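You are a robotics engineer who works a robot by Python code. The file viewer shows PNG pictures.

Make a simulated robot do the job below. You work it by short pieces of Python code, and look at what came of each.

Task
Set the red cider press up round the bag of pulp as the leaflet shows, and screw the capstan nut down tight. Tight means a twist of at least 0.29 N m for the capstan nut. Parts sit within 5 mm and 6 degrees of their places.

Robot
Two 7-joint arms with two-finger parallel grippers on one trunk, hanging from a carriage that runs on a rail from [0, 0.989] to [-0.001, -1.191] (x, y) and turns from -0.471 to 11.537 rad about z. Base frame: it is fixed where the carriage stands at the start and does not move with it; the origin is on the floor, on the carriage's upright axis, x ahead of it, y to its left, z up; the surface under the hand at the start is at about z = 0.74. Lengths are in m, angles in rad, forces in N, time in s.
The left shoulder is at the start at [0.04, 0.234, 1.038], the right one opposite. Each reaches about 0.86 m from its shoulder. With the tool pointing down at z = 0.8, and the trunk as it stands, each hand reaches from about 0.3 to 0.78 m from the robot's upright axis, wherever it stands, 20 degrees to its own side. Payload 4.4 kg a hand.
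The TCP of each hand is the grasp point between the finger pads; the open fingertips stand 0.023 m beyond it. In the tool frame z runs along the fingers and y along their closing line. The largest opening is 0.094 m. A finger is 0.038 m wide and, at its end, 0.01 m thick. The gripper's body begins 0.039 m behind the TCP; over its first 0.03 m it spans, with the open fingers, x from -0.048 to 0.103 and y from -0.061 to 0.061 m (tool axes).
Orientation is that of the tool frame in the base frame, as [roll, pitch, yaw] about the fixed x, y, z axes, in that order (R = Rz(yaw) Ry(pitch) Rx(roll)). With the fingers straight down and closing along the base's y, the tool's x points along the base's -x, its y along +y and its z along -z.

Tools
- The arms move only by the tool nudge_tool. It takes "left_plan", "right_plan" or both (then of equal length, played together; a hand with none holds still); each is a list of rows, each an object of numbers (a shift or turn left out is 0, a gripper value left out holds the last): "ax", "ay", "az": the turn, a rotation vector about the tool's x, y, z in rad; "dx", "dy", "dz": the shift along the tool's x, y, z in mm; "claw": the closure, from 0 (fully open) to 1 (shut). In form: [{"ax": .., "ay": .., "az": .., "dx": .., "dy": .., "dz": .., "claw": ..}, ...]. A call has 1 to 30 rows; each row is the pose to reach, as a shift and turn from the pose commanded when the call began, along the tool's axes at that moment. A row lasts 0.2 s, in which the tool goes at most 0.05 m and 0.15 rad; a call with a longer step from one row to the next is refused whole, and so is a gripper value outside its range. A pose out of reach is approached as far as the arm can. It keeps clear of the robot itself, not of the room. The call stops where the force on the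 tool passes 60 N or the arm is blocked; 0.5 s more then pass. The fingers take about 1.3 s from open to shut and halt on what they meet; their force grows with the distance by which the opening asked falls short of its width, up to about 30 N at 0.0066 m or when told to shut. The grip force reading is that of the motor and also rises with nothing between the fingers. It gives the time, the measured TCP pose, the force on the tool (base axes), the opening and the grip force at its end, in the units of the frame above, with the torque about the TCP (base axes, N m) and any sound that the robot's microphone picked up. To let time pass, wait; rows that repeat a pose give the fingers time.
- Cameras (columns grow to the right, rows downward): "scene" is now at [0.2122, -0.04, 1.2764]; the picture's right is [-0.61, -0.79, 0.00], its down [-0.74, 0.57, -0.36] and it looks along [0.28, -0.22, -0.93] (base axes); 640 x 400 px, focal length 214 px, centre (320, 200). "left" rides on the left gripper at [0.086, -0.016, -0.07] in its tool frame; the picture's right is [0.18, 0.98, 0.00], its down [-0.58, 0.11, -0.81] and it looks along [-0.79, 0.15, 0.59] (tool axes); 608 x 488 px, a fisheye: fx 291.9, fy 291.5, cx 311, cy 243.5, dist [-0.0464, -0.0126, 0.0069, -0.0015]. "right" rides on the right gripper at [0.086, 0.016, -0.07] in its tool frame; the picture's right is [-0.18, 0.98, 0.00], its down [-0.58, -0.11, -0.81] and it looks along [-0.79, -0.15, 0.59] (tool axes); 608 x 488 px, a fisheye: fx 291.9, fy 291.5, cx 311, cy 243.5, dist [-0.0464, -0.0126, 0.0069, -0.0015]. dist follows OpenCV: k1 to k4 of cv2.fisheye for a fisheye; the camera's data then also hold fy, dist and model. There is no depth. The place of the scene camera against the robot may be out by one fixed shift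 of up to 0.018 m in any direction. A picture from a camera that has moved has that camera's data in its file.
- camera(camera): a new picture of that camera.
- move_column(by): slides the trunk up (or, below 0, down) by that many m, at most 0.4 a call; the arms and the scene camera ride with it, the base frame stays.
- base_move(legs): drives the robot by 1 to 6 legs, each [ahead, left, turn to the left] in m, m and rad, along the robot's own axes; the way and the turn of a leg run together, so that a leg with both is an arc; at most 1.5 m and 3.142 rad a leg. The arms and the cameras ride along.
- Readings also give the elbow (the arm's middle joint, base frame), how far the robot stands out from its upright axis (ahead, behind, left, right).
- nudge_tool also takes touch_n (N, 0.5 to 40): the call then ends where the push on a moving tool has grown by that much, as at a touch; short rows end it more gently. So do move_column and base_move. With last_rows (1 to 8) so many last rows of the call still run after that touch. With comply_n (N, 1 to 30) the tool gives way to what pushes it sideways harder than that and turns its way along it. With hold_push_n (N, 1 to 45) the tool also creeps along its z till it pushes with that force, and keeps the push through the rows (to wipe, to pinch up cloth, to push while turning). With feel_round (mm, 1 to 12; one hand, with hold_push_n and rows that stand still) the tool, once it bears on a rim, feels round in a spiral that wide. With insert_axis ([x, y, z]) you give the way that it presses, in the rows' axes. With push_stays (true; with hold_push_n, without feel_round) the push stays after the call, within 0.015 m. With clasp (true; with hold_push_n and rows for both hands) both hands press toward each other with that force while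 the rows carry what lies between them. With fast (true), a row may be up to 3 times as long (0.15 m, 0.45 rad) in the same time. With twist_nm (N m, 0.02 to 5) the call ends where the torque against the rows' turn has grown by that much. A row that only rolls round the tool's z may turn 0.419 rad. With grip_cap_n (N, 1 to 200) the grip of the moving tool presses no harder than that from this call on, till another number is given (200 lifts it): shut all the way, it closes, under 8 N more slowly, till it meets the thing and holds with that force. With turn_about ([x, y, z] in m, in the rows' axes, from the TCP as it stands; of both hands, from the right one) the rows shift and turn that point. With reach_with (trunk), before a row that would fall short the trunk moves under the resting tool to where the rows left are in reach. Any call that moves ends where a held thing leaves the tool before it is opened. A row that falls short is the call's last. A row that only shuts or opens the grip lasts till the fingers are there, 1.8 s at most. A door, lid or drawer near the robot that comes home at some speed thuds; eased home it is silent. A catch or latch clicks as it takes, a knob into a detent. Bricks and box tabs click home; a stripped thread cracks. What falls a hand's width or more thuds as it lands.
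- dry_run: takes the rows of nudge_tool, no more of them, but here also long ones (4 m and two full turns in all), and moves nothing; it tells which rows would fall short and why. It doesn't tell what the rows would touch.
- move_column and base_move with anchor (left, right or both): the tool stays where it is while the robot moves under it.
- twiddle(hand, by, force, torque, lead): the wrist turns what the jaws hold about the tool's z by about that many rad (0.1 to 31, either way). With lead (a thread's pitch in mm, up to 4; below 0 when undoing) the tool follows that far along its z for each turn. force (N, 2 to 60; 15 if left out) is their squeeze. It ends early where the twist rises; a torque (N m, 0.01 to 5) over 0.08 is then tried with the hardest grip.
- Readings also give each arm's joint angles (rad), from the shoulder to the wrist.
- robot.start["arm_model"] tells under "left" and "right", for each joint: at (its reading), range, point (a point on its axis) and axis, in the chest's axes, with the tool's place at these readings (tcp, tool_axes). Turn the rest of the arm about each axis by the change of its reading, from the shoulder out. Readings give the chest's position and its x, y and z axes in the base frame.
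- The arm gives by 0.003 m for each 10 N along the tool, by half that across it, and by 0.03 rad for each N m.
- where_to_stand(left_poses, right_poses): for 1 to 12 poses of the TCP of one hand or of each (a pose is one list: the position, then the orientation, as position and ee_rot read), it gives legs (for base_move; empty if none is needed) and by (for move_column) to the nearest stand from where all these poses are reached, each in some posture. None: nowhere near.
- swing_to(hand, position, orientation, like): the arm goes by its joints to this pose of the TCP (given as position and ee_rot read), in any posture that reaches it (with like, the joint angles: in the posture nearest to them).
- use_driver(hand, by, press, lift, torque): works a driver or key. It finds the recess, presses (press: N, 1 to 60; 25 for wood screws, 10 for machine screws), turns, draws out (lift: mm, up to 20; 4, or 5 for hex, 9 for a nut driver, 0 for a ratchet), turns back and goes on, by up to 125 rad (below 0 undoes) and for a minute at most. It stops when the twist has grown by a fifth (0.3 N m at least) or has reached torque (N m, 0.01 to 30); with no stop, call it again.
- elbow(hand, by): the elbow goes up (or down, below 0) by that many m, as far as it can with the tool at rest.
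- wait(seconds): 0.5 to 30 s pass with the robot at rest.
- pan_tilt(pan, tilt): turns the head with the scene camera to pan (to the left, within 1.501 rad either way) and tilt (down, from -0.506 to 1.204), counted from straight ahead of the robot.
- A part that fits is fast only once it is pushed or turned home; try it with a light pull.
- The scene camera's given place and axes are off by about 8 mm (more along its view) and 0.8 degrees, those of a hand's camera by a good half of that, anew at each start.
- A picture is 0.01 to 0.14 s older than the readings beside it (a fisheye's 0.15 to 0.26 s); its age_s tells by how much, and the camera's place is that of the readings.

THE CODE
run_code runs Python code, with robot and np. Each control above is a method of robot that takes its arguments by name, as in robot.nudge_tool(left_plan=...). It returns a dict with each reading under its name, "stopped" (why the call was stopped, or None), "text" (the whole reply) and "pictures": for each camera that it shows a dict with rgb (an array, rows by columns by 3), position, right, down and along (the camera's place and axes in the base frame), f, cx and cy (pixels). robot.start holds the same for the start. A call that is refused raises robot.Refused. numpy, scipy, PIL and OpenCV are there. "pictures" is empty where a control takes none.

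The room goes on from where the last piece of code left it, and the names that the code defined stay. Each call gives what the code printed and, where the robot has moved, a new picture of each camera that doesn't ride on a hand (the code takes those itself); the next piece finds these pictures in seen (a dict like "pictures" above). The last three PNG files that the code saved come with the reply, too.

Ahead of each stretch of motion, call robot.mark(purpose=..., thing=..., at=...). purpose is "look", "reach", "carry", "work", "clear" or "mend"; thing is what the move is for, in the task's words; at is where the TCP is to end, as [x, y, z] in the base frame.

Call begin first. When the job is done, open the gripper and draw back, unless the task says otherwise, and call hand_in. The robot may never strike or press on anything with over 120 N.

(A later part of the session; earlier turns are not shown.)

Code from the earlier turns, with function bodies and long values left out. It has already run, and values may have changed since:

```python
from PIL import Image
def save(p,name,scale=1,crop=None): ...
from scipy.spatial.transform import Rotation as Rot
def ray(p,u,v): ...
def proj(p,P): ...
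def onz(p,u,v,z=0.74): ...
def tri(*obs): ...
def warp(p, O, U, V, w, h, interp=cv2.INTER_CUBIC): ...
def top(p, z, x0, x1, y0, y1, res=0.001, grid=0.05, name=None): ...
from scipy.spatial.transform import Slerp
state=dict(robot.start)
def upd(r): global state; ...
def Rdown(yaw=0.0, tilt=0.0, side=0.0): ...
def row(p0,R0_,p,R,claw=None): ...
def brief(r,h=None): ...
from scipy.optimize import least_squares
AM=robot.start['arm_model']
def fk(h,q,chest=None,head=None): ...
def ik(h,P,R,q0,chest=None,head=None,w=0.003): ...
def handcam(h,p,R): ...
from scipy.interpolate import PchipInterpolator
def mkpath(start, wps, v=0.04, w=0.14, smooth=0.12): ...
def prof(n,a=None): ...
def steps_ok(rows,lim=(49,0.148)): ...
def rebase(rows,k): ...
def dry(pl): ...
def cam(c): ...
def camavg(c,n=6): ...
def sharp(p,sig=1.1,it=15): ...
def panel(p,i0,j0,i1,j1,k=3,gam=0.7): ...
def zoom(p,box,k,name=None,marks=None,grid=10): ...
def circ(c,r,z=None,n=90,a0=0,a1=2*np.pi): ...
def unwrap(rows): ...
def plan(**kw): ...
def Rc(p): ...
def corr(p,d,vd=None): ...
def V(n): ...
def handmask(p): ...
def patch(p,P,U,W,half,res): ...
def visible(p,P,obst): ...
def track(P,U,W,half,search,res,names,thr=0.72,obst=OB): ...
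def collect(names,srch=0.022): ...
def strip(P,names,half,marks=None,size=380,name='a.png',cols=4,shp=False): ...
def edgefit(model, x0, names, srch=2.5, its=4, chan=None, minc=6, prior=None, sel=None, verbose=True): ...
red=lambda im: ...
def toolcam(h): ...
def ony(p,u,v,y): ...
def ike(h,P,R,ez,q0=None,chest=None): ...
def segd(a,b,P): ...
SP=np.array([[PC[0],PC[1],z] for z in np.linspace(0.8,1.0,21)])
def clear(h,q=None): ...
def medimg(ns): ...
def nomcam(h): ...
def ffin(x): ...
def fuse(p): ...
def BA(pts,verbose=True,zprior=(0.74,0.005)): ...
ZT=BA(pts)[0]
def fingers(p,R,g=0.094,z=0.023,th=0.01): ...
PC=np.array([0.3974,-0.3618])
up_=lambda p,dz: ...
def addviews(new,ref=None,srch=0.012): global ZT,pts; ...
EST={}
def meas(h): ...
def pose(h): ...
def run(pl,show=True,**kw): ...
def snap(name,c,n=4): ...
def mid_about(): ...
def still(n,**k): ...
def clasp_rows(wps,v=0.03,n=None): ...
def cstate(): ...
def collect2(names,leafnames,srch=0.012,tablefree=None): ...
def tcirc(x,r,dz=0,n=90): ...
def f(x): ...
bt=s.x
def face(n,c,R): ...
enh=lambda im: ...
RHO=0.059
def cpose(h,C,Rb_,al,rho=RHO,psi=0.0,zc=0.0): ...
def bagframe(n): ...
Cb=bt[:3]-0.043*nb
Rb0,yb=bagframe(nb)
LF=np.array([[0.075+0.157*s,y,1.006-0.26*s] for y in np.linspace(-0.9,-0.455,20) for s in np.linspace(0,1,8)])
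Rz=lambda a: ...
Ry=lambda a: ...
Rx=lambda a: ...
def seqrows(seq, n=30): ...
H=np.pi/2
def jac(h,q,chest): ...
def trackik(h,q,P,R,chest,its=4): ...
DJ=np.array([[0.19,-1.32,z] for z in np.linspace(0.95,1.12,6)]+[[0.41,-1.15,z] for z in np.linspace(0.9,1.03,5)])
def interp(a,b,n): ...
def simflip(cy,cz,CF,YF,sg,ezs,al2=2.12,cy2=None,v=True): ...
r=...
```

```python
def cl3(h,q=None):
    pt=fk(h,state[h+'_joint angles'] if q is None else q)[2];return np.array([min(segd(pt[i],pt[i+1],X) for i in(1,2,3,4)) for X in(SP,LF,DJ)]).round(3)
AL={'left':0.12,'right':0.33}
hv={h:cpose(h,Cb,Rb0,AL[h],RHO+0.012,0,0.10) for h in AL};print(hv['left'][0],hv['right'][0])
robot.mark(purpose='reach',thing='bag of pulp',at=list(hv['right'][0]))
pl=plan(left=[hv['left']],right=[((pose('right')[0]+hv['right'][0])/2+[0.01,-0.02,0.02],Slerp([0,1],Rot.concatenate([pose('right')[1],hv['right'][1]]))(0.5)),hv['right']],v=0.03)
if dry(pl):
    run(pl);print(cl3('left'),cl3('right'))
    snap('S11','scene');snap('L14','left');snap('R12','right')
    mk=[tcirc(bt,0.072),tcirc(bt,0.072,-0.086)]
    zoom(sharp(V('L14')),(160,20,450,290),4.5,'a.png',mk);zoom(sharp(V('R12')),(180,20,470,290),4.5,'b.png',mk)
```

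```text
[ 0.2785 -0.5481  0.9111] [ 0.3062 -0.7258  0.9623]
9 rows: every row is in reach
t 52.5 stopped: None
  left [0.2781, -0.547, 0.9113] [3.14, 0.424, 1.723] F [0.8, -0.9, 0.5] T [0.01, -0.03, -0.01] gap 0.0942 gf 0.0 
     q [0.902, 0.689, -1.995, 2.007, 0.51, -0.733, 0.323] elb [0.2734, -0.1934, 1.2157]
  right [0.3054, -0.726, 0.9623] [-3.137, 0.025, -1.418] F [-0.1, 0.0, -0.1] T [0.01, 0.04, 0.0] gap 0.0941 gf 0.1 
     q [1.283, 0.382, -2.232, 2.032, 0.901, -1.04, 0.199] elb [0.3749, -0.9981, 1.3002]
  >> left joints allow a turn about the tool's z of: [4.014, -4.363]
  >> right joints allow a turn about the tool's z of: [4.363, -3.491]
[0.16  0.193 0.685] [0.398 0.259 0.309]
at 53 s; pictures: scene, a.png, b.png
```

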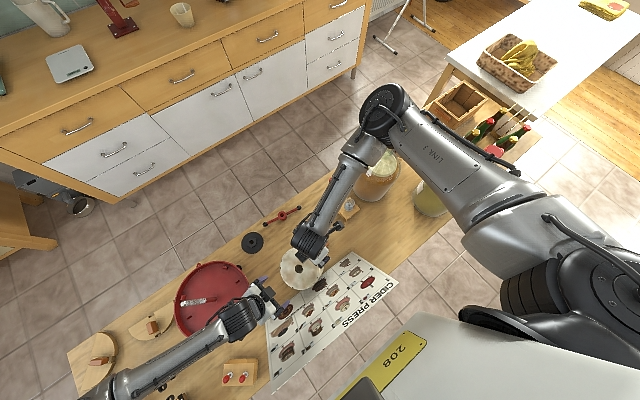

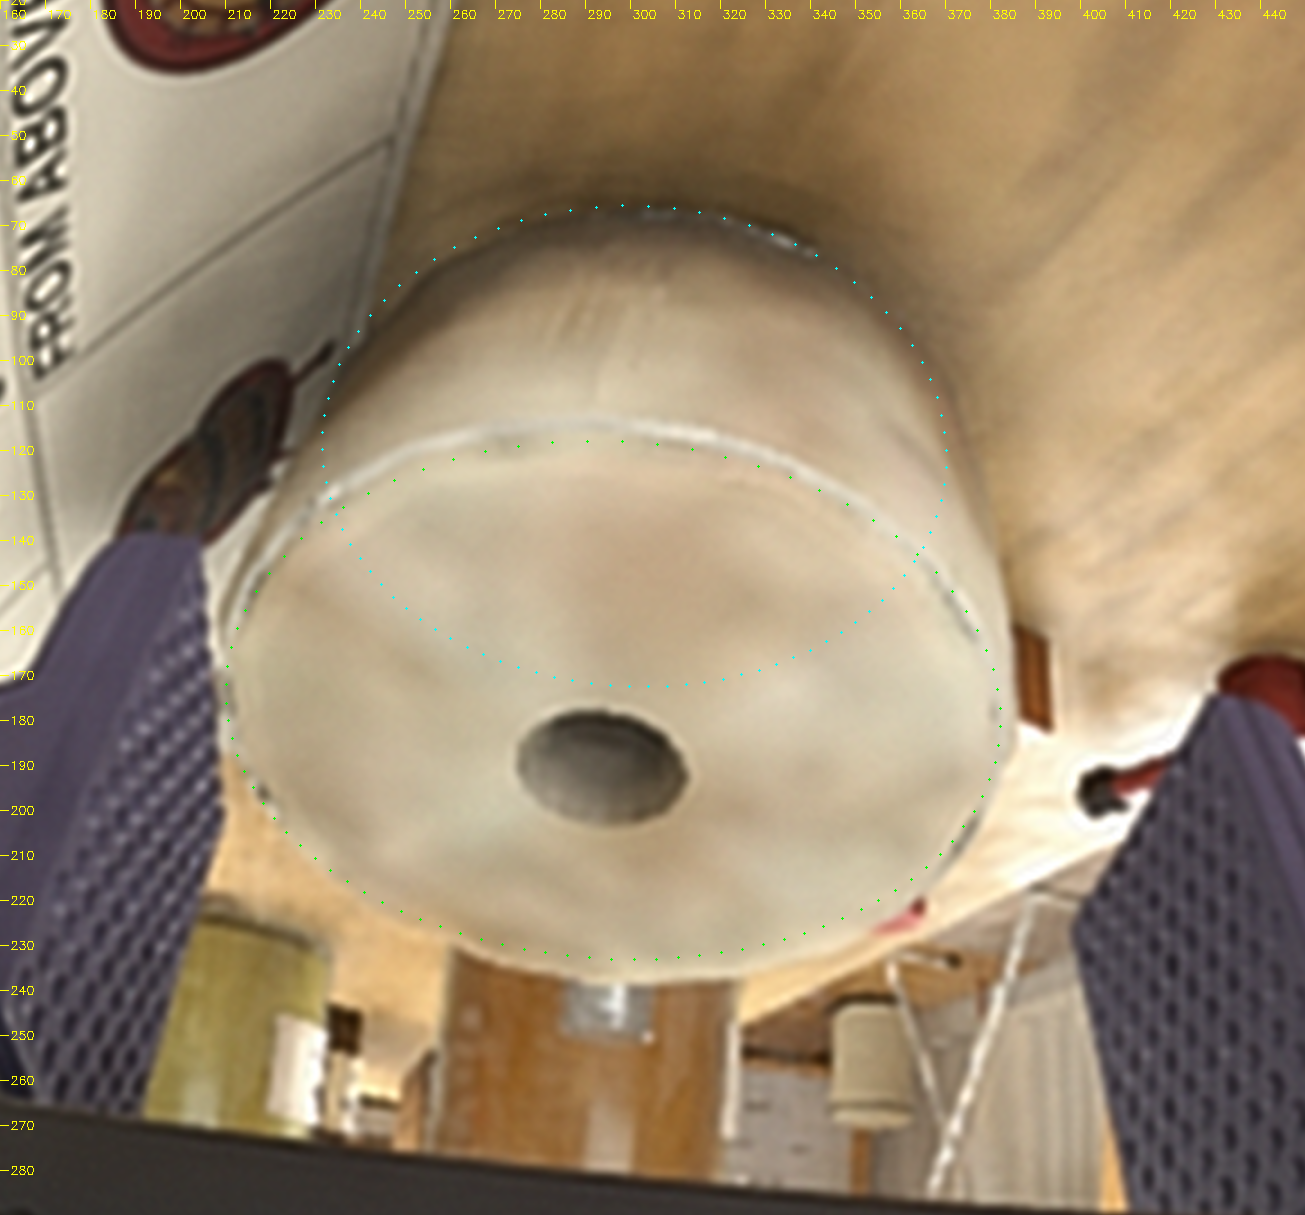

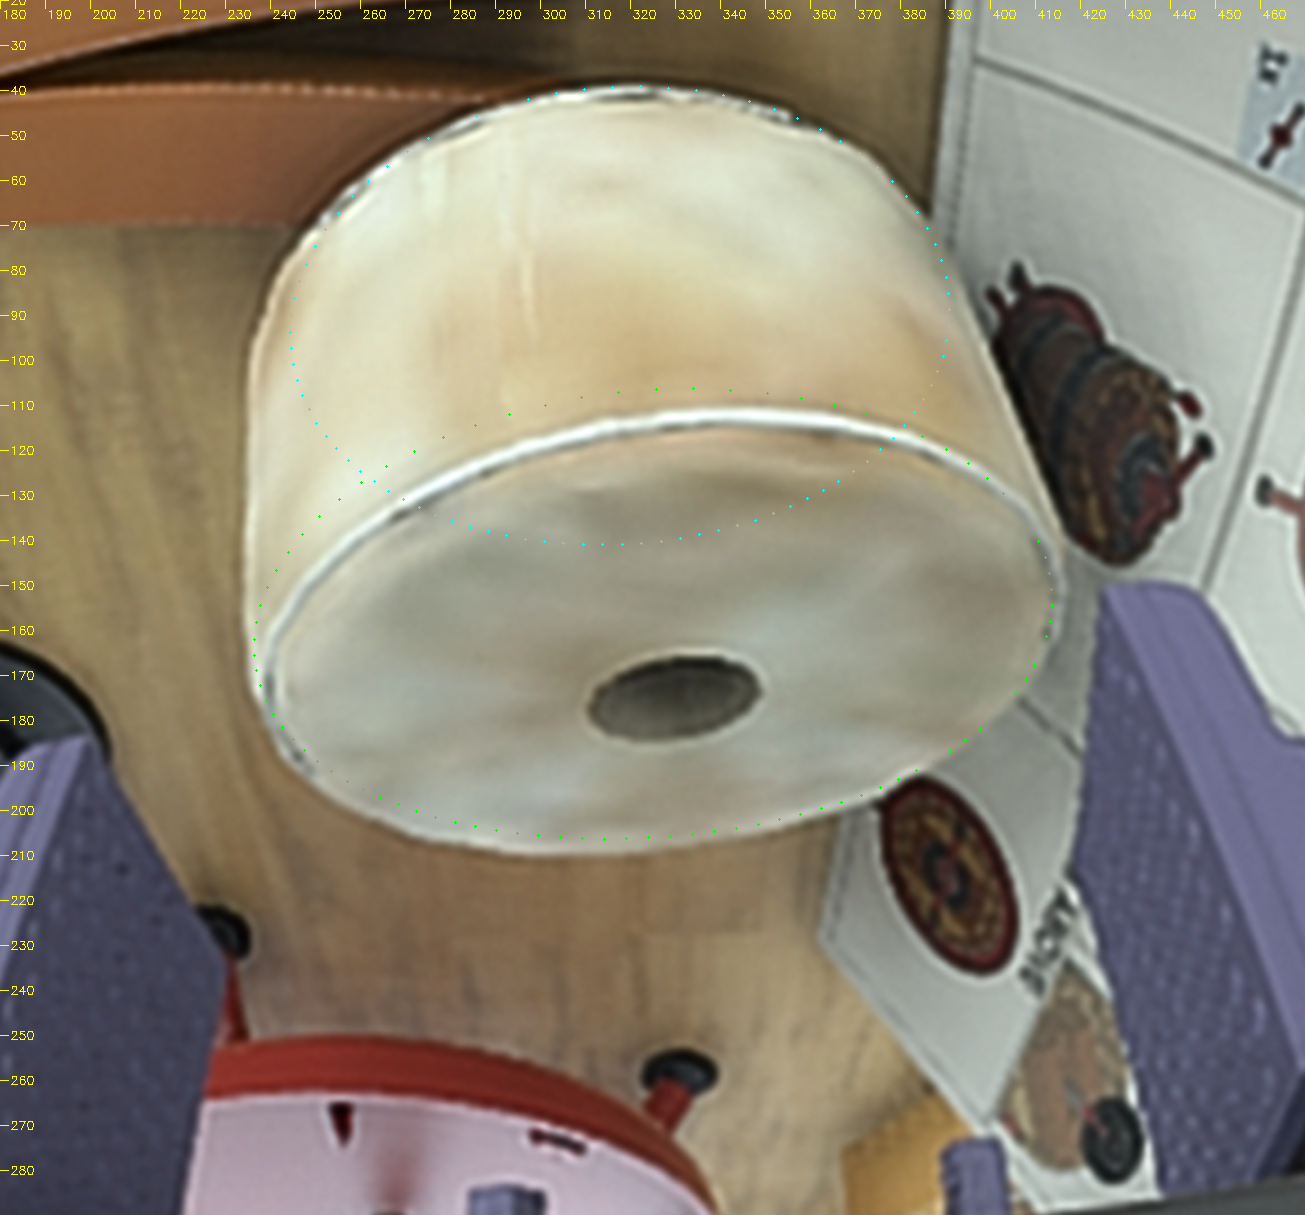

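```python
def fitbag(x0,obs,holes=(),sep=0.083):
    # x: centre of upper seam(3), tilt(2), r ; obs: list of (view,level(0 upper,1 lower),pts)
    def f(x):
        R=Rot.from_rotvec([x[3],x[4],0]);nz=R.apply([0,0,1]);r=[]
        for n,lv,E in obs:
            uv=proj(V(n),tcirc(x,x[5],-lv*x[6],720))
            for e in E:
                i=np.linalg.norm(uv-e,axis=1).argmin();i=min(i,718);t=uv[i+1]-uv[i];t/=np.linalg.norm(t);d=e-uv[i];r.append(t[0]*d[1]-t[1]*d[0])
        for n,u,v in holes: r+=list(proj(V(n),x[:3]+nz*x[7])-[u,v])
        r+=[(x[5]-0.072)/0.001,(x[6]-sep)/0.001,(x[7]-0.003)/0.003]
        return np.array(r)
    s=least_squares(f,np.r_[x0[:5],0.072,sep,0.003],x_scale=0.001,diff_step=1e-4);print(s.x,np.abs(s.fun).max().round(2));return s.x
obs=[('L14',0,np.array([(212.2,157.8),(220,142.2),(233.3,129.6),(257.8,118.4),(286.7,114.7),(315.6,116.4),(340,124),(363.3,142.2),(376.7,160),(382.2,180),(373.3,206.7),(218.9,196)])),('L14',1,np.array([(306.7,67.3),(334.4,72.9)])),
('R12',0,np.array([(240,166.7),(251.1,147.8),(275.6,128.9),(313.3,115.1),(346.7,112.2),(380,116.7),(402.2,127.3),(414.4,146.7),(244.4,185.6)])),('R12',1,np.array([(253.3,67.8),(282.2,48.2),(322.2,40.7),(353.3,45.6)]))]
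bt=fitbag(bt,obs,[('L14',293.8,190.4),('R12',329.8,175.3)])
Rb=Rot.from_rotvec([bt[3],bt[4],0]);nb=Rb.apply([0,0,1]);Cb=bt[:3]-nb*bt[6]/2
def frame_n(n,yw):
    R0_=Rz(yw);ax=np.cross([0,0,1],n);return Rot.from_rotvec(ax/np.linalg.norm(ax)*np.arccos(n[2]))*R0_
Rb0=frame_n(nb,0.15);print(nb,Cb)
g={h:cpose(h,Cb,Rb0,AL[h],RHO+0.009) for h in AL}
def gpts(p,R,gap=0.094):
    # rough outline points of fingers, body, rear box, camera (left: y=-0.016)
    box=lambda a,b:np.array([[x,y,z] for x in(a[0],b[0]) for y in(a[1],b[1]) for z in(a[2],b[2])])
    return {k:p+R.apply(v) for k,v in dict(fing=box((-0.019,-gap/2-0.012,-0.03),(0.019,gap/2+0.012,0.023)),rail=box((-0.025,-0.061,-0.06),(0.025,0.061,-0.03)),cam=box((0.065,-0.036,-0.092),(0.105,0.036,-0.048)),wrist=box((-0.06,-0.065,-0.22),(0.06,0.065,-0.11))).items()}
nl2=np.array([0.26,0,0.157]);nl2/=np.linalg.norm(nl2)
for h in g:
    print(h,g[h][0])
    for k,X in gpts(*g[h]).items(): print('  ',k,'zmin',X[:,2].min().round(3),'leaf',((X-[0.234,0,0.745])@nl2).min().round(3),'tray r',np.hypot(*(X[:,:2]-PC).T).min().round(3))
```

```text
[ 0.2946 -0.6606  0.8475 -0.3337 -0.1159  0.0717  0.0848  0.0045] 1.78
[-0.1135  0.3268  0.9383] [ 0.2994 -0.6745  0.8077]
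left [ 0.2836 -0.5794  0.8136]
   fing zmin 0.781 leaf 0.012 tray r 0.189
   rail zmin 0.825 leaf 0.027 tray r 0.172
   cam zmin 0.807 leaf 0.028 tray r 0.129
   wrist zmin 0.88 leaf 0.04 tray r 0.103
right [ 0.3076 -0.7495  0.8707]
   fing zmin 0.844 leaf 0.063 tray r 0.361
   rail zmin 0.896 leaf 0.085 tray r 0.355
   cam zmin 0.917 leaf 0.128 tray r 0.448
   wrist zmin 0.975 leaf 0.113 tray r 0.32
at 53 s; pictures: none, as the robot has not moved
```

```python
robot.mark(purpose='reach',thing='bag of pulp',at=list(g['right'][0]))
w1={h:cpose(h,Cb,Rb0,AL[h],RHO+0.010,0,0.06) for h in AL}
r=run(plan(left=[w1['left'],g['left']],right=[w1['right'],g['right']],v=0.014),touch_n=5);print(cl3('left'),cl3('right'))
snap('S12','scene');snap('L15','left');snap('R13','right')
mk=[tcirc(bt,0.072),tcirc(bt,0.072,-bt[6])]
strip(Cb,['S12','R13','L15'],0.125,mk,520,cols=3)
for h in AL: print(h,Rb0.inv().apply(pose(h)[0]-Cb),Rb0.inv().apply(g[h][0]-Cb),(pose(h)[1]*g[h][1].inv()).as_rotvec())
```

```text
t 57.2 stopped: None
  left [0.2823, -0.5783, 0.8162] [3.075, 0.464, 1.698] F [0.3, 0.8, 0.5] T [0.01, 0.01, 0.03] gap 0.0942 gf 0.0 
     q [0.703, 0.531, -1.936, 1.656, 0.337, -0.572, 0.34] elb [0.2504, -0.2467, 1.1572]
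  right [0.3115, -0.748, 0.8707] [-3.085, -0.018, -1.413] F [-0.2, 0.6, -0.8] T [-0.01, 0.02, 0.03] gap 0.0941 gf 0.0 
     q [1.047, 0.414, -2.185, 1.798, 0.717, -1.018, 0.093] elb [0.3339, -1.008, 1.2276]
  >> left joints allow a turn about the tool's z of: [4.363, -4.363]
  >> right joints allow a turn about the tool's z of: [4.538, -3.316]
[0.139 0.137 0.659] [0.397 0.208 0.253]
left [-0.0006  0.0888  0.0393] [-0.      0.0886  0.0384] [ 0.0015  0.0016 -0.0013]
right [ 0.0013 -0.0924  0.0337] [-0.     -0.0924  0.0336] [-0.0008  0.0035 -0.0006]
at 57 s; pictures: scene, a.png
```

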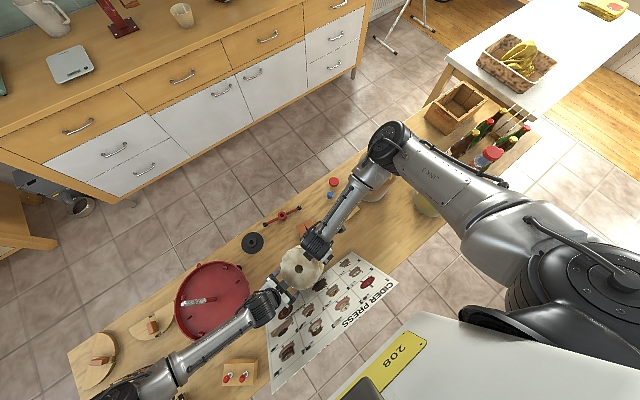

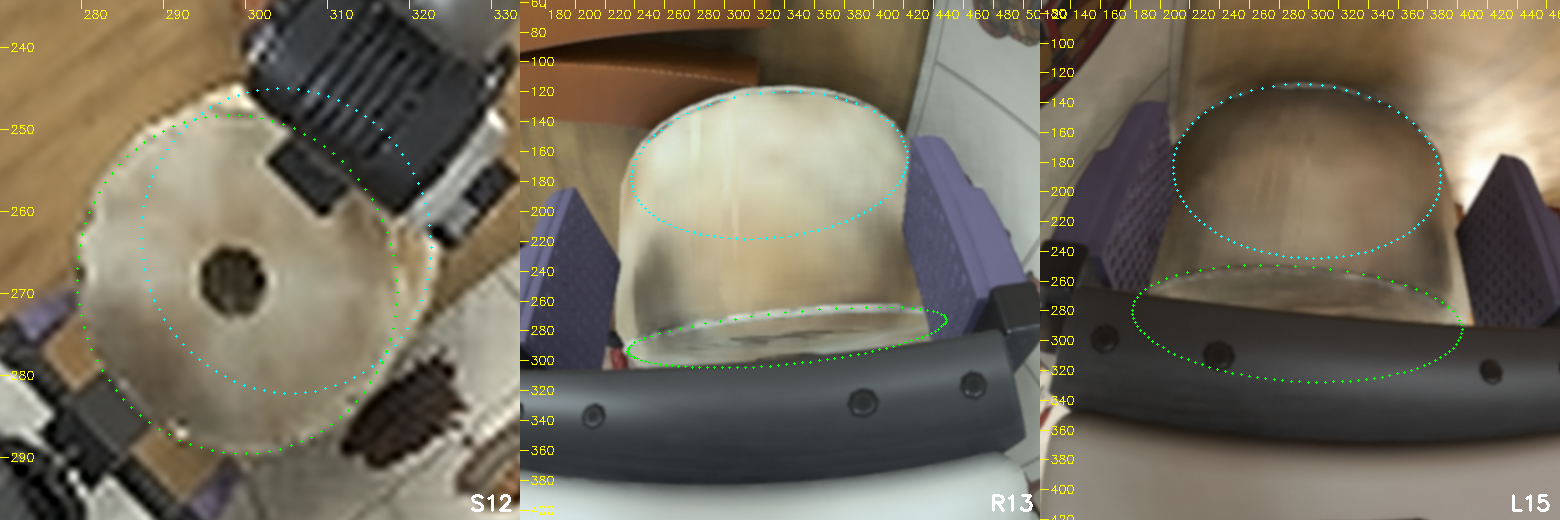

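```python
CS=dict(C=Cb.copy(),R=Rb0,al=dict(AL),psi={'left':0.,'right':0.},F=30.)
def balance(show=True):
    out={}
    for h in('left','right'):
        p,R=pose(h);sg=1 if CS['al'][h]<=H else -1
        k=np.array([-sg*0.018*min(1,abs(CS['al'][h]-H)/0.05),0,0.0227]);F=np.array(state[h+'_ft_force']);T=np.array(state[h+'_ft_torque'])-np.cross(R.apply(k),F)
        Fb=CS['R'].inv().apply(F);Tb=CS['R'].inv().apply(T);c=p+R.apply(k)
        yt=CS['R'].inv().apply(R.apply([0,1,0]));yt*=np.sign(yt[0])
        out[h]=(Fb,Tb,c)
        if show: print(h,'F',Fb.round(1),'T',Tb.round(2),'contact',(CS['R'].inv().apply(c-CS['C'])*1000).round(1),'line',yt.round(3))
    return out
robot.mark(purpose='reach',thing='bag of pulp',at=list(cpose('right',Cb,Rb0,AL['right'])[0]))
r=run(dict(left_plan=still(6),right_plan=still(6)),hold_push_n=30,clasp=True,turn_about=mid_about());b=balance()
snap('L16','left');snap('R14','right');strip(Cb,['R14','L16'],0.125,mk,700,cols=2)
```

```text
t 58.6 stopped: None
  left [0.2851, -0.5863, 0.8178] [3.071, 0.43, 1.705] F [-0.3, 27.7, -2.3] T [0.39, 0.09, -0.07] gap 0.0942 gf 0.0 
     q [0.714, 0.508, -1.936, 1.656, 0.36, -0.623, 0.339] elb [0.2531, -0.2547, 1.1567]
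  right [0.3082, -0.7405, 0.8689] [-3.105, -0.045, -1.384] F [-0.6, -31.6, 19.0] T [-0.56, 0.68, 0.98] gap 0.0941 gf 0.0 
     q [1.042, 0.375, -2.187, 1.773, 0.75, -1.042, 0.066] elb [0.3385, -0.9914, 1.2245]
  >> left joints allow a turn about the tool's z of: [4.363, -4.363]
  >> right joints allow a turn about the tool's z of: [4.363, -3.491]
left F [ 4.  26.6  6.9] T [-0.03  0.14 -0.16] contact [ 1.4 60.5 17.9] line [1.    0.001 0.002]
right F [ -4.4 -35.8   7.6] T [0.02 0.29 1.06] contact [ -0.2 -59.5  18.1] line [ 0.999  0.035 -0.016]
at 59 s; pictures: scene, a.png
```

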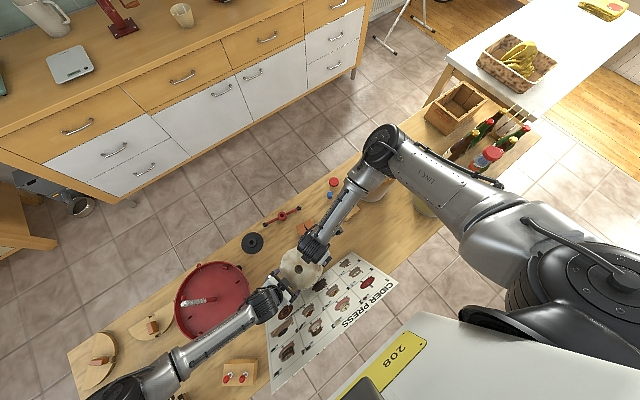

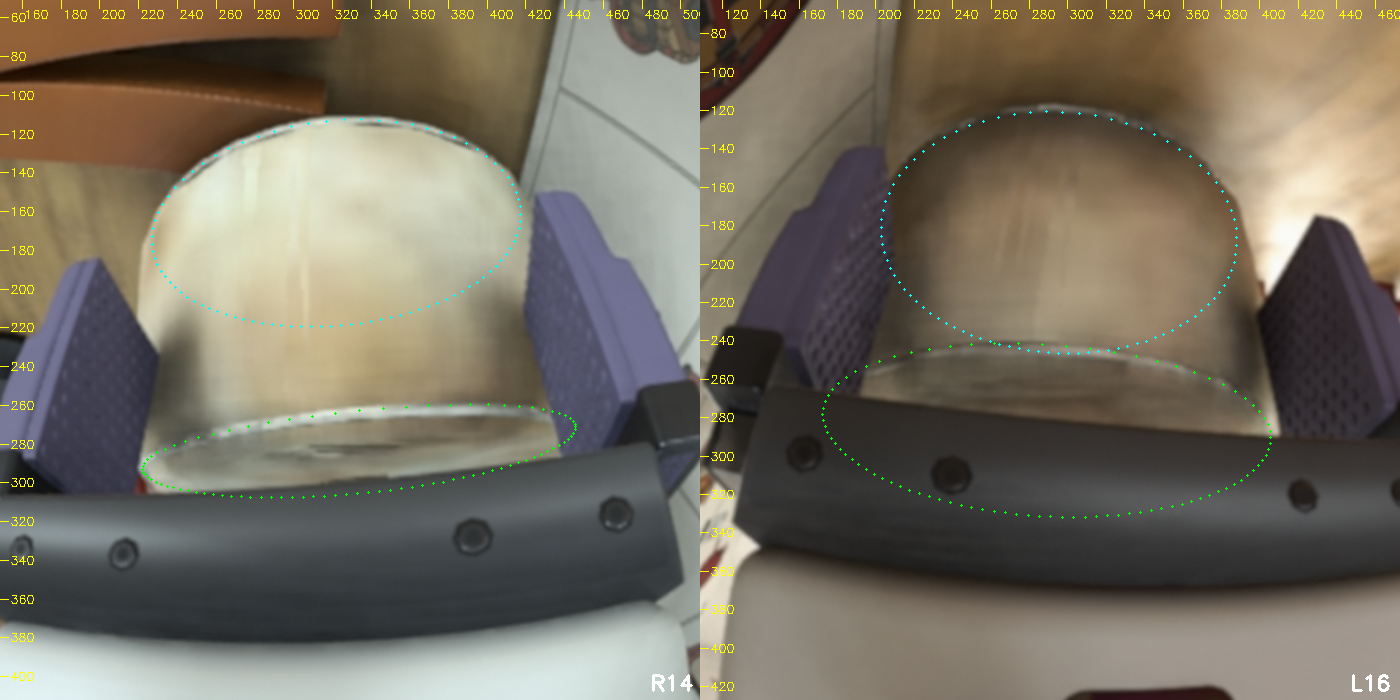

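```python
import copy
def cmdpose(h,S):
    a=S['al'][h];dl=S['F']*(0.00015*np.cos(a)**2+0.0003*np.sin(a)**2)
    p,R=cpose(h,S['C'],S['R'],a,RHO-dl,S['psi'][h],S.get('zc',{}).get(h,0.0))
    ch=S.get('chi',{}).get(h,0.0)
    if ch:
        c=S['C']+S['R'].apply([0,0,0.018 if a<H else -0.018 if a>H else 0]);Q=S['R']*Ry(ch)*S['R'].inv();p=c+Q.apply(p-c);R=Q*R
    return p,R
def mix(A,B,s):
    S=dict(C=A['C']*(1-s)+B['C']*s,R=A['R']*Rot.from_rotvec((A['R'].inv()*B['R']).as_rotvec()*s),F=A['F'])
    for k in('al','psi','zc','chi'): S[k]={h:A.get(k,{}).get(h,0)*(1-s)+B.get(k,{}).get(h,0)*s for h in('left','right')}
    return S
def cplan(keys,ns,ramp=2.5):
    K=[CS]
    for k in keys:
        S=dict(K[-1]);S.update(k);S['C']=np.array(S['C'],float);K.append(S)
    T=np.r_[0,np.cumsum(ns)]/sum(ns);n=int(sum(ns));Ss=[]
    Cs=PchipInterpolator(T,[k['C'] for k in K])
    for s in prof(n,min(ramp,n/2)):
        i=min(np.searchsorted(T,s-1e-9)-1,len(ns)-1);S=mix(K[i],K[i+1],(s-T[i])/(T[i+1]-T[i]));S['C']=Cs(min(s,1));Ss.append(S)
    return {h+'_plan':unwrap([row(*cmdpose(h,CS),*cmdpose(h,S)) for S in Ss]) for h in('left','right')},Ss
def cmove(keys,ns,F=36,ramp=2.5,**kw):
    global CS
    pl,Ss=cplan(keys,ns,ramp)
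    assert all(steps_ok(x) for x in pl.values()),'steps'
    if not dry(pl): return None
    r=run(pl,hold_push_n=F,clasp=True,**kw)
    if not r['stopped']: CS=Ss[-1];CS['F']=F
    print(cl3('left'),cl3('right'));balance();return r
def cshow(tag,name='a.png',half=0.13):
    snap('Sc'+tag,'scene',2);snap('Lc'+tag,'left',2);snap('Rc'+tag,'right',2)
    ring=lambda z:CS['C']+CS['R'].apply(circ([0,0,z],0.072))
    strip(CS['C'],['Sc'+tag,'Rc'+tag,'Lc'+tag],half,[ring(0.0424),ring(-0.0424)],520,name,3)
robot.mark(purpose='mend',thing='bag of pulp',at=[0.33,-0.77,0.91])
r=cmove([dict(C=Cb+[0.002,0,0.008],psi={'left':0.,'right':0.033}),dict(C=[0.322,-0.685,0.875],R=Rz(0.05),al={'left':0.35,'right':0.35})],[3,7])
cshow('1')
```

```text
10 rows: every row is in reach
t 61.1 stopped: None
  left [0.3181, -0.6006, 0.908] [3.14, 0.298, 1.622] F [-1.7, 39.0, -6.2] T [0.83, -0.19, -0.28] gap 0.0943 gf 0.9 
     q [0.995, 0.468, -2.007, 1.843, 0.749, -0.838, 0.19] elb [0.3236, -0.2685, 1.2185]
  right [0.3264, -0.7679, 0.899] [3.127, 0.298, -1.489] F [1.4, -38.7, -9.6] T [-0.84, 0.15, 0.31] gap 0.0942 gf 0.3 
     q [1.093, 0.606, -2.136, 1.845, 0.881, -0.668, -0.091] elb [0.317, -1.0726, 1.2569]
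  >> left joints allow a turn about the tool's z of: [4.014, -4.189]
  >> right joints allow a turn about the tool's z of: [4.538, -3.491]
[0.153 0.235 0.605] [0.46  0.246 0.226]
left F [ 0.3 39.  -6.2] T [ 0.03 -0.23 -0.29] contact [ 0.8 60.1 15.3] line [1.    0.002 0.002]
right F [ -0.5 -38.7  -9.6] T [0.03 0.19 0.25] contact [ -1.7 -59.7   7.4] line [ 0.999  0.037 -0.014]
at 61 s; pictures: scene, a.png
```

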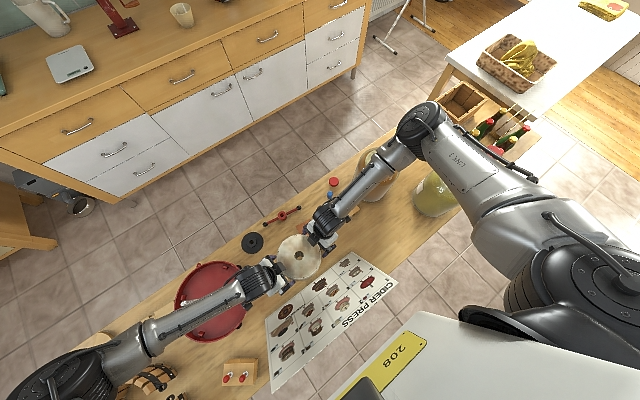

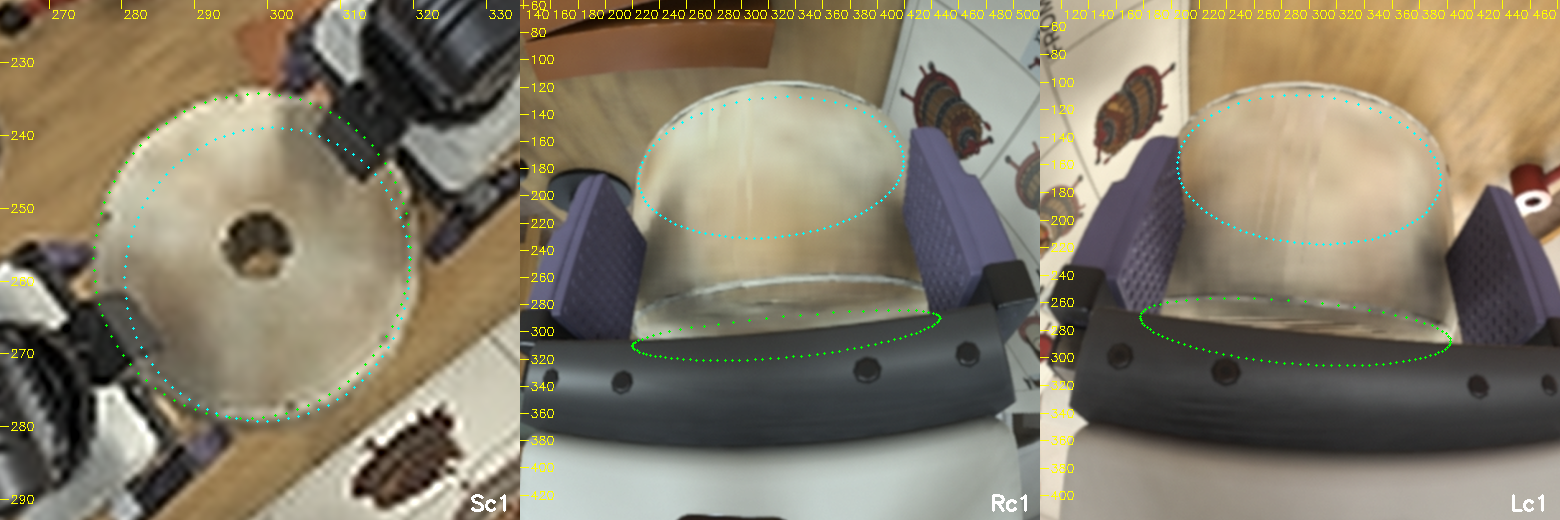

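```python
robot.mark(purpose='mend',thing='bag of pulp',at=[0.325,-0.78,0.96])
r=cmove([dict(C=[0.32,-0.685,0.945],al={'left':1.05,'right':1.05},zc={'left':0.001,'right':0.008})],[9],F=38)
cshow('2')
```

```text
9 rows: every row is in reach
t 63.3 stopped: stopped in row 9 (left hand): the force on the tool passed its limit at 63 N (the readings are from after the stop); the commanded pose is now the measured one
  left [0.3232, -0.5882, 0.9485] [3.123, 0.905, 1.628] F [-0.2, -0.4, 0.1] T [0.03, 0.02, -0.03] gap 0.0942 gf 0.1 
     q [0.918, 0.707, -1.948, 1.883, 0.679, -0.162, 0.061] elb [0.2747, -0.1919, 1.2273]
  right [0.3299, -0.7638, 0.9615] [-3.137, 0.962, -1.465] F [-0.2, -0.7, -0.5] T [0.06, -0.03, -0.02] gap 0.0941 gf 0.0 
     q [1.386, 0.56, -2.601, 1.836, 1.052, 0.36, -0.157] elb [0.3543, -1.0638, 1.3328]
  >> left joints allow a turn about the tool's z of: [5.236, -4.363]
  >> right joints allow a turn about the tool's z of: [3.142, -4.712]
  >> heard: thud
  >> stops so far: 1, the hardest at 63 N
  >> stopped in row 9 (left hand): the force on the tool passed its limit at 63 N (the readings are from after the stop); the commanded pose is now the measured one
[0.126 0.227 0.697] [0.538 0.258 0.232]
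left F [-0.2 -0.4  0.1] T [ 0.03  0.02 -0.02] contact [ 6.9 66.6 73.7] line [1.    0.021 0.011]
right F [-0.2 -0.7 -0.5] T [ 0.07 -0.03 -0.03] contact [  0.8 -51.5  88.2] line [0.999 0.05  0.002]
at 64 s; hardest force stop 63 N; pictures: scene, a.png
```

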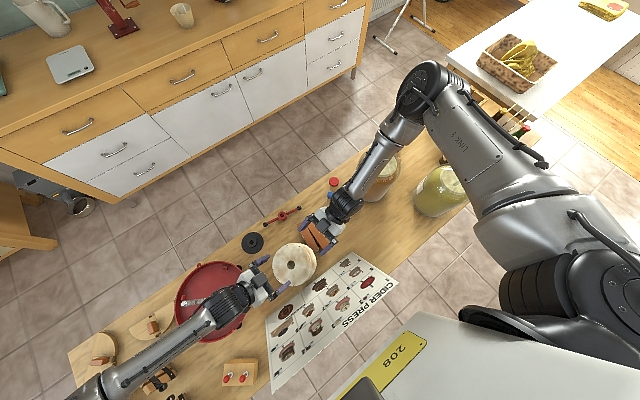

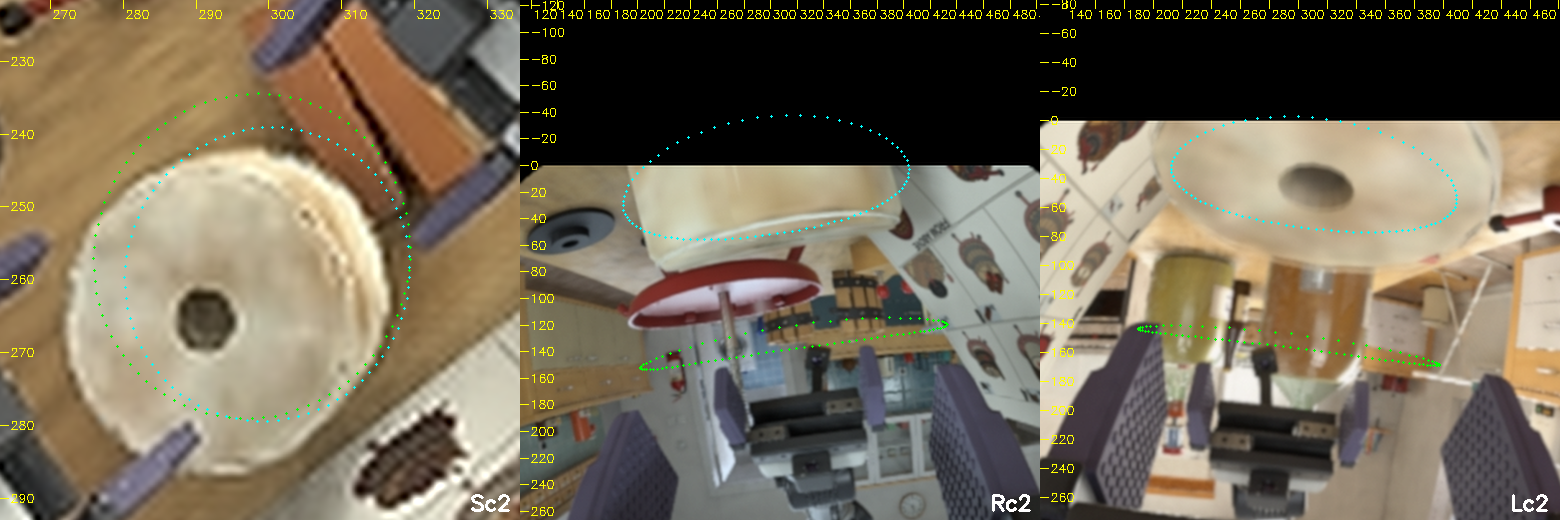

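```python
S13=snap('S13','scene',6);snap('L17','left');snap('R15','right')
a=top(V('S10'),ZT,-0.02,0.6,-1.1,-0.2,0.0012);b=top(V('S13'),ZT,-0.02,0.6,-1.1,-0.2,0.0012)
Image.fromarray(np.hstack([a,b])).save('a.png')
zoom(sharp(V('L17')),(160,0,460,130),5,'b.png');zoom(sharp(V('R15')),(150,0,450,130),5,'c.png')
for n in('S2','S9','S10','S13'):
    pass
print(onz(V('S9'),299.8,288.3,0.745),onz(V('S9'),398,211.5,0.745))
print(tri((V('S13'),289.4,265.5),(V('L17'),316,47)))
```

```text
[ 0.2372 -0.4531  0.745 ] [ 0.2294 -0.8701  0.745 ]
(array([ 0.3217, -0.6414,  0.8532]), [0.0012, 0.0012])
at 64 s; pictures: a.png, b.png, c.png
```

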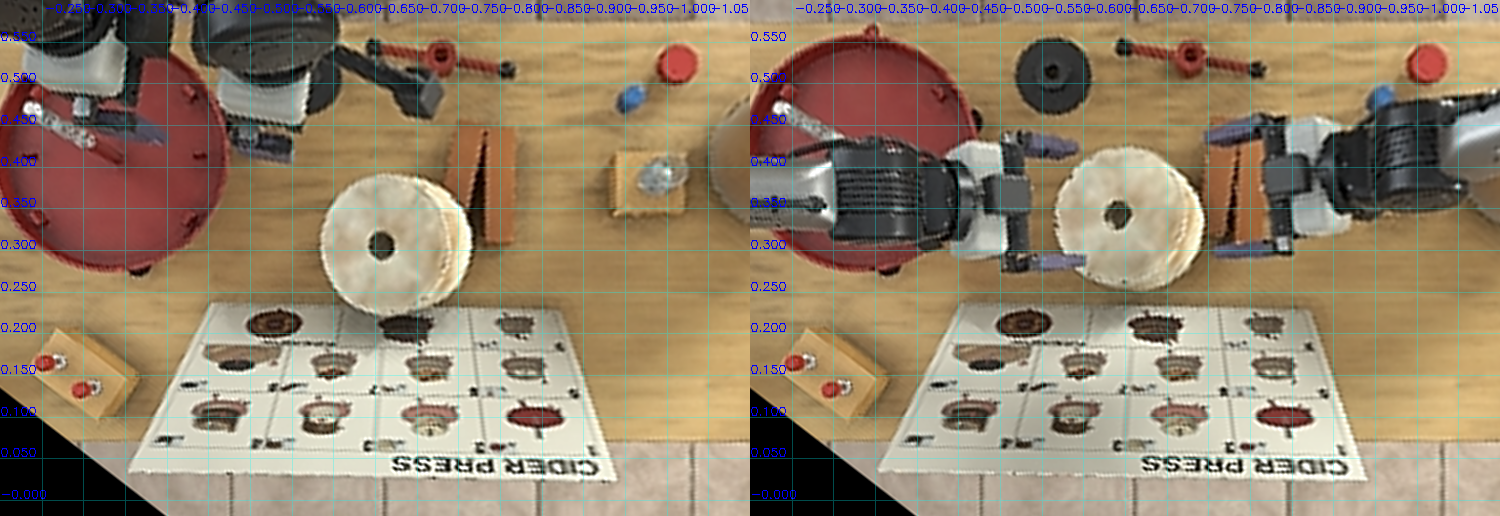

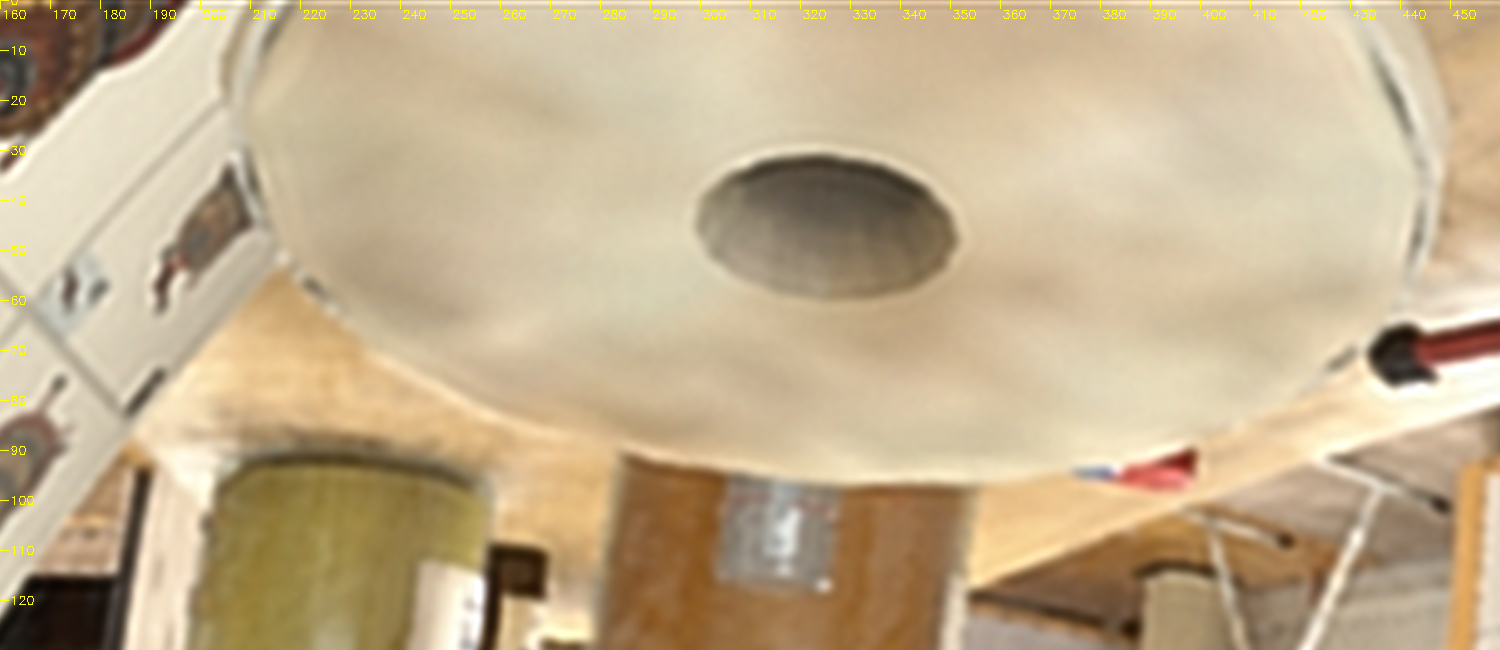

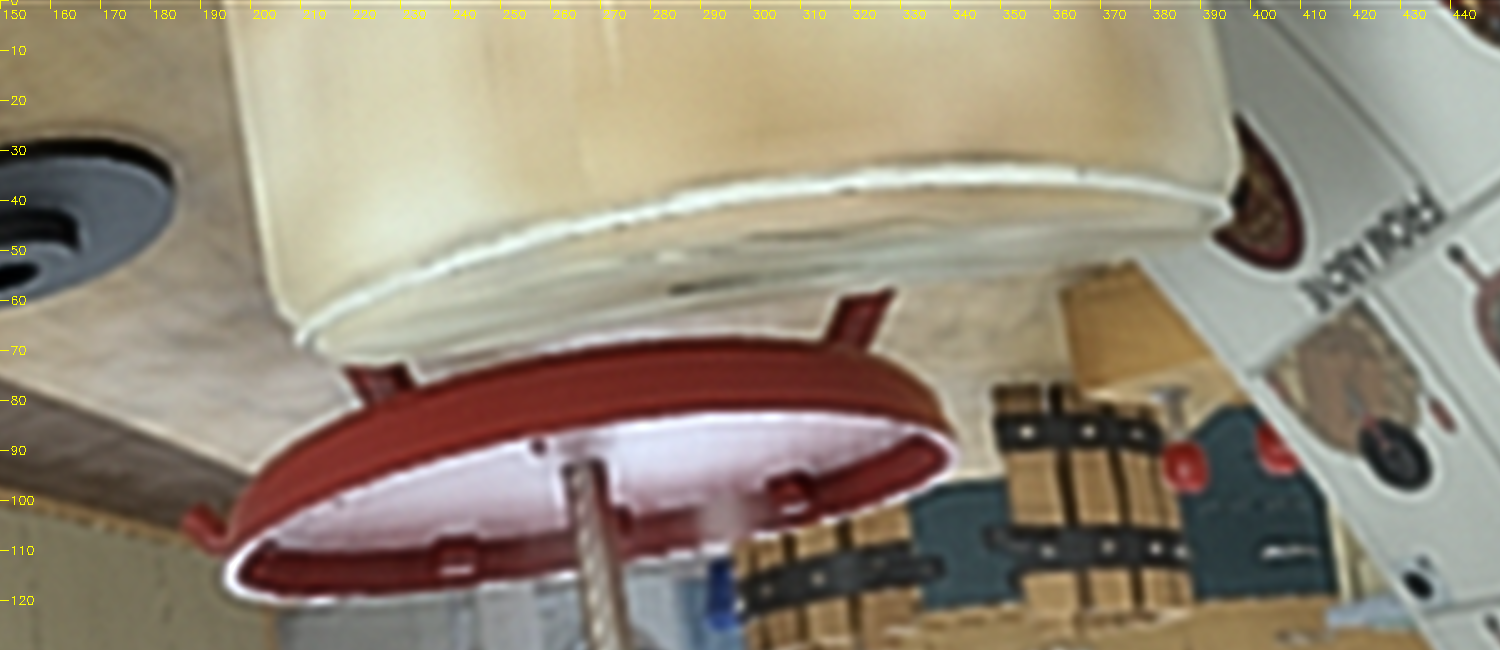

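```python
obs=[('R15',0,np.array([(211,68.4),(230,56.4),(270,44.4),(310,37),(350,34.4),(380,37),(394.4,42)])),('L17',0,np.array([(214.4,4),(207.6,24),(212.4,44.4),(224,59.4),(436,8),(445,34),(443,54),(428,71.6)]))]
bt=fitbag(np.r_[0.323,-0.642,0.848,-0.3,0],obs,[('L17',325.2,45.4),('S13',289.4,265.5)],0.0845)
Rb=Rot.from_rotvec([bt[3],bt[4],0]);nb=Rb.apply([0,0,1]);Cb=bt[:3]-nb*bt[6]/2;print(nb,Cb)
strip(Cb,['S13'],0.13,[tcirc(bt,0.072),tcirc(bt,0.072,-bt[6])],600,'b.png',1)
# gripper outline from the pictures: rear box, drum
zoom(V('S13'),(190,170,380,345),7,'a.png',[np.vstack([pose(h)[0]+pose(h)[1].apply(np.array([[x,0,z] for z in np.arange(0,-0.23,-0.01) for x in(0,)])) for h in('left','right')]),np.vstack([pose(h)[0]+pose(h)[1].apply(circ([0,0,0],0.05)[:,[0,2,1]]+[0,y,-0.162]) for h in('left','right') for y in(-0.04,0.04)])])
def simseq(cy,cz,key,ns,q0s):
    chest=np.array([0,cy,cz])
    for h in('left','right'):
        ai=2 if h=='left' else 3
        q,e=ike(h,*cpose(h,key[0][0],key[0][1],key[0][ai]),cz-0.25,q0s[h],chest);pt=fk(h,q,chest)[2];print(' ',h[0],q.round(2),round(e,4),pt[3].round(2),pt[5].round(3))
        for a,b in zip(key[:-1],key[1:]):
            mx=0;me=0;cl=np.ones(3)
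            for k in interp(a,b,10):
                q2,e,pt=trackik(h,q,*cpose(h,k[0],k[1],k[ai]),chest);mx=max(mx,np.abs(q2-q).max());me=max(me,e);q=q2
                cl=np.minimum(cl,[min(segd(pt[i],pt[i+1],X) for i in(1,2,3,4)) for X in(SP,LF,DJ)])
            print(' ',h[0],q.round(2),'step',round(mx,2),'err',round(me,3),'elb',pt[3].round(2),'cl',cl.round(2))
# bag frame now has z = bag's own up (pointing down)
Y0=0.2;RbF=frame_n(nb,Y0)*Ry(-np.pi);tl=np.arccos(nb[2])
aL=np.pi-(0.85-tl);aR=np.pi-(0.95+tl)
CF=np.array([0.33,-0.68,0.94]);F1=Rz(0.0)*Ry(-np.pi+1e-4)
key=[(Cb,RbF,aL,aR),(CF,F1,np.pi-0.95,np.pi-0.95),(CF,F1,H,H),(CF,Rz(0),H,H),(CF,Rz(0),1.15,1.15)]
for cz in(1.42,1.5):
    print(cz);simseq(-0.645,cz,key,None,{'left':[0.4,0.4,-1.2,1.5,-1.2,0.6,-1.5],'right':[0.8,0.6,-1.8,1.6,0,0.5,-2.4]})
```

```text
[ 0.326  -0.6472  0.8453 -0.2565 -0.0109  0.0723  0.0845  0.0032] 3.51
[-0.0108  0.2537  0.9672] [ 0.3265 -0.658   0.8044]
1.42
  l [ 0.64  0.58 -1.87  1.46 -0.77  0.02 -1.69] 0.0001 [ 0.23 -0.23  1.15] [ 0.29  -0.449  0.916]
  l [ 1.08  0.64 -2.14  1.85 -0.69 -0.01 -1.63] step 0.05 err 0.0 elb [ 0.31 -0.21  1.26] cl [0.1  0.15 0.69]
  l [ 0.3   0.59 -1.18  1.47 -0.46  0.78 -2.27] step 0.16 err 0.0 elb [ 0.15 -0.23  1.11] cl [0.09 0.18 0.7 ]
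  l [ 0.76  0.6  -1.92  1.47  0.42  0.77  0.25] step 0.26 err 0.0 elb [ 0.26 -0.22  1.18] cl [0.08 0.18 0.72]
  l [ 0.96  0.67 -2.04  1.75  0.42  0.23  0.32] step 0.05 err 0.0 elb [ 0.29 -0.2   1.23] cl [0.08 0.19 0.71]
  r [ 0.75  0.57 -1.84  1.31 -0.6   0.52 -2.04] 0.0 [ 0.26 -1.06  1.17] [ 0.373 -0.867  0.929]
  r [ 1.01  0.84 -2.04  1.86 -0.65  0.15 -1.79] step 0.07 err 0.0 elb [ 0.26 -1.14  1.26] cl [0.51 0.22 0.18]
  r [ 0.37  0.74 -1.29  1.47 -0.27  0.88 -2.4 ] step 0.15 err 0.0 elb [ 0.16 -1.11  1.15] cl [0.55 0.18 0.19]
  r [ 0.84  0.7  -2.05  1.47  0.46  0.92  0.22] step 0.27 err 0.0 elb [ 0.26 -1.1   1.21] cl [0.57 0.19 0.17]
  r [ 1.04  0.78 -2.17  1.75  0.44  0.38  0.28] step 0.05 err 0.0 elb [ 0.28 -1.12  1.26] cl [0.56 0.19 0.17]
1.5
  l [ 0.62  0.38 -2.05  1.06  0.65  0.27 -3.  ] 0.0001 [ 0.24 -0.3   1.2 ] [ 0.29  -0.449  0.916]
  l [ 0.95  0.54 -2.15  1.59  0.63  0.14 -3.  ] step 0.07 err 0.0 elb [ 0.3  -0.24  1.29] cl [0.11 0.15 0.69]
  l [ 0.75  0.39 -2.15  1.09  0.63  1.03 -2.99] step 0.09 err 0.0 elb [ 0.27 -0.29  1.23] cl [0.08 0.19 0.7 ]
  l [ 0.9   0.25 -2.57  1.09  1.05  1.21 -0.02] step 0.43 err 0.0 elb [ 0.31 -0.34  1.25] cl [0.08 0.19 0.72]
  l [ 1.09  0.34 -2.57  1.46  1.22  0.66 -0.22] step 0.06 err 0.0 elb [ 0.35 -0.3   1.31] cl [0.08 0.19 0.71]
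  r [ 0.86  0.21 -2.57  0.87  0.63  0.73 -2.81] 0.0 [ 0.3  -0.94  1.24] [ 0.373 -0.867  0.929]
  r [ 1.02  0.64 -2.27  1.59  0.62  0.28 -3.  ] step 0.1 err 0.0 elb [ 0.3  -1.09  1.32] cl [0.51 0.22 0.22]
  r [ 0.78  0.48 -2.23  1.09  0.63  1.16 -3.  ] step 0.09 err 0.0 elb [ 0.27 -1.03  1.24] cl [0.55 0.19 0.2 ]
  r [ 0.89  0.37 -2.57  1.09  0.95  1.28  0.01] step 0.34 err 0.0 elb [ 0.3  -1.    1.26] cl [0.57 0.19 0.21]
  r [ 1.09  0.48 -2.57  1.46  1.02  0.71 -0.11] step 0.06 err 0.0 elb [ 0.33 -1.04  1.32] cl [0.56 0.19 0.21]
at 64 s; pictures: b.png, a.png
```

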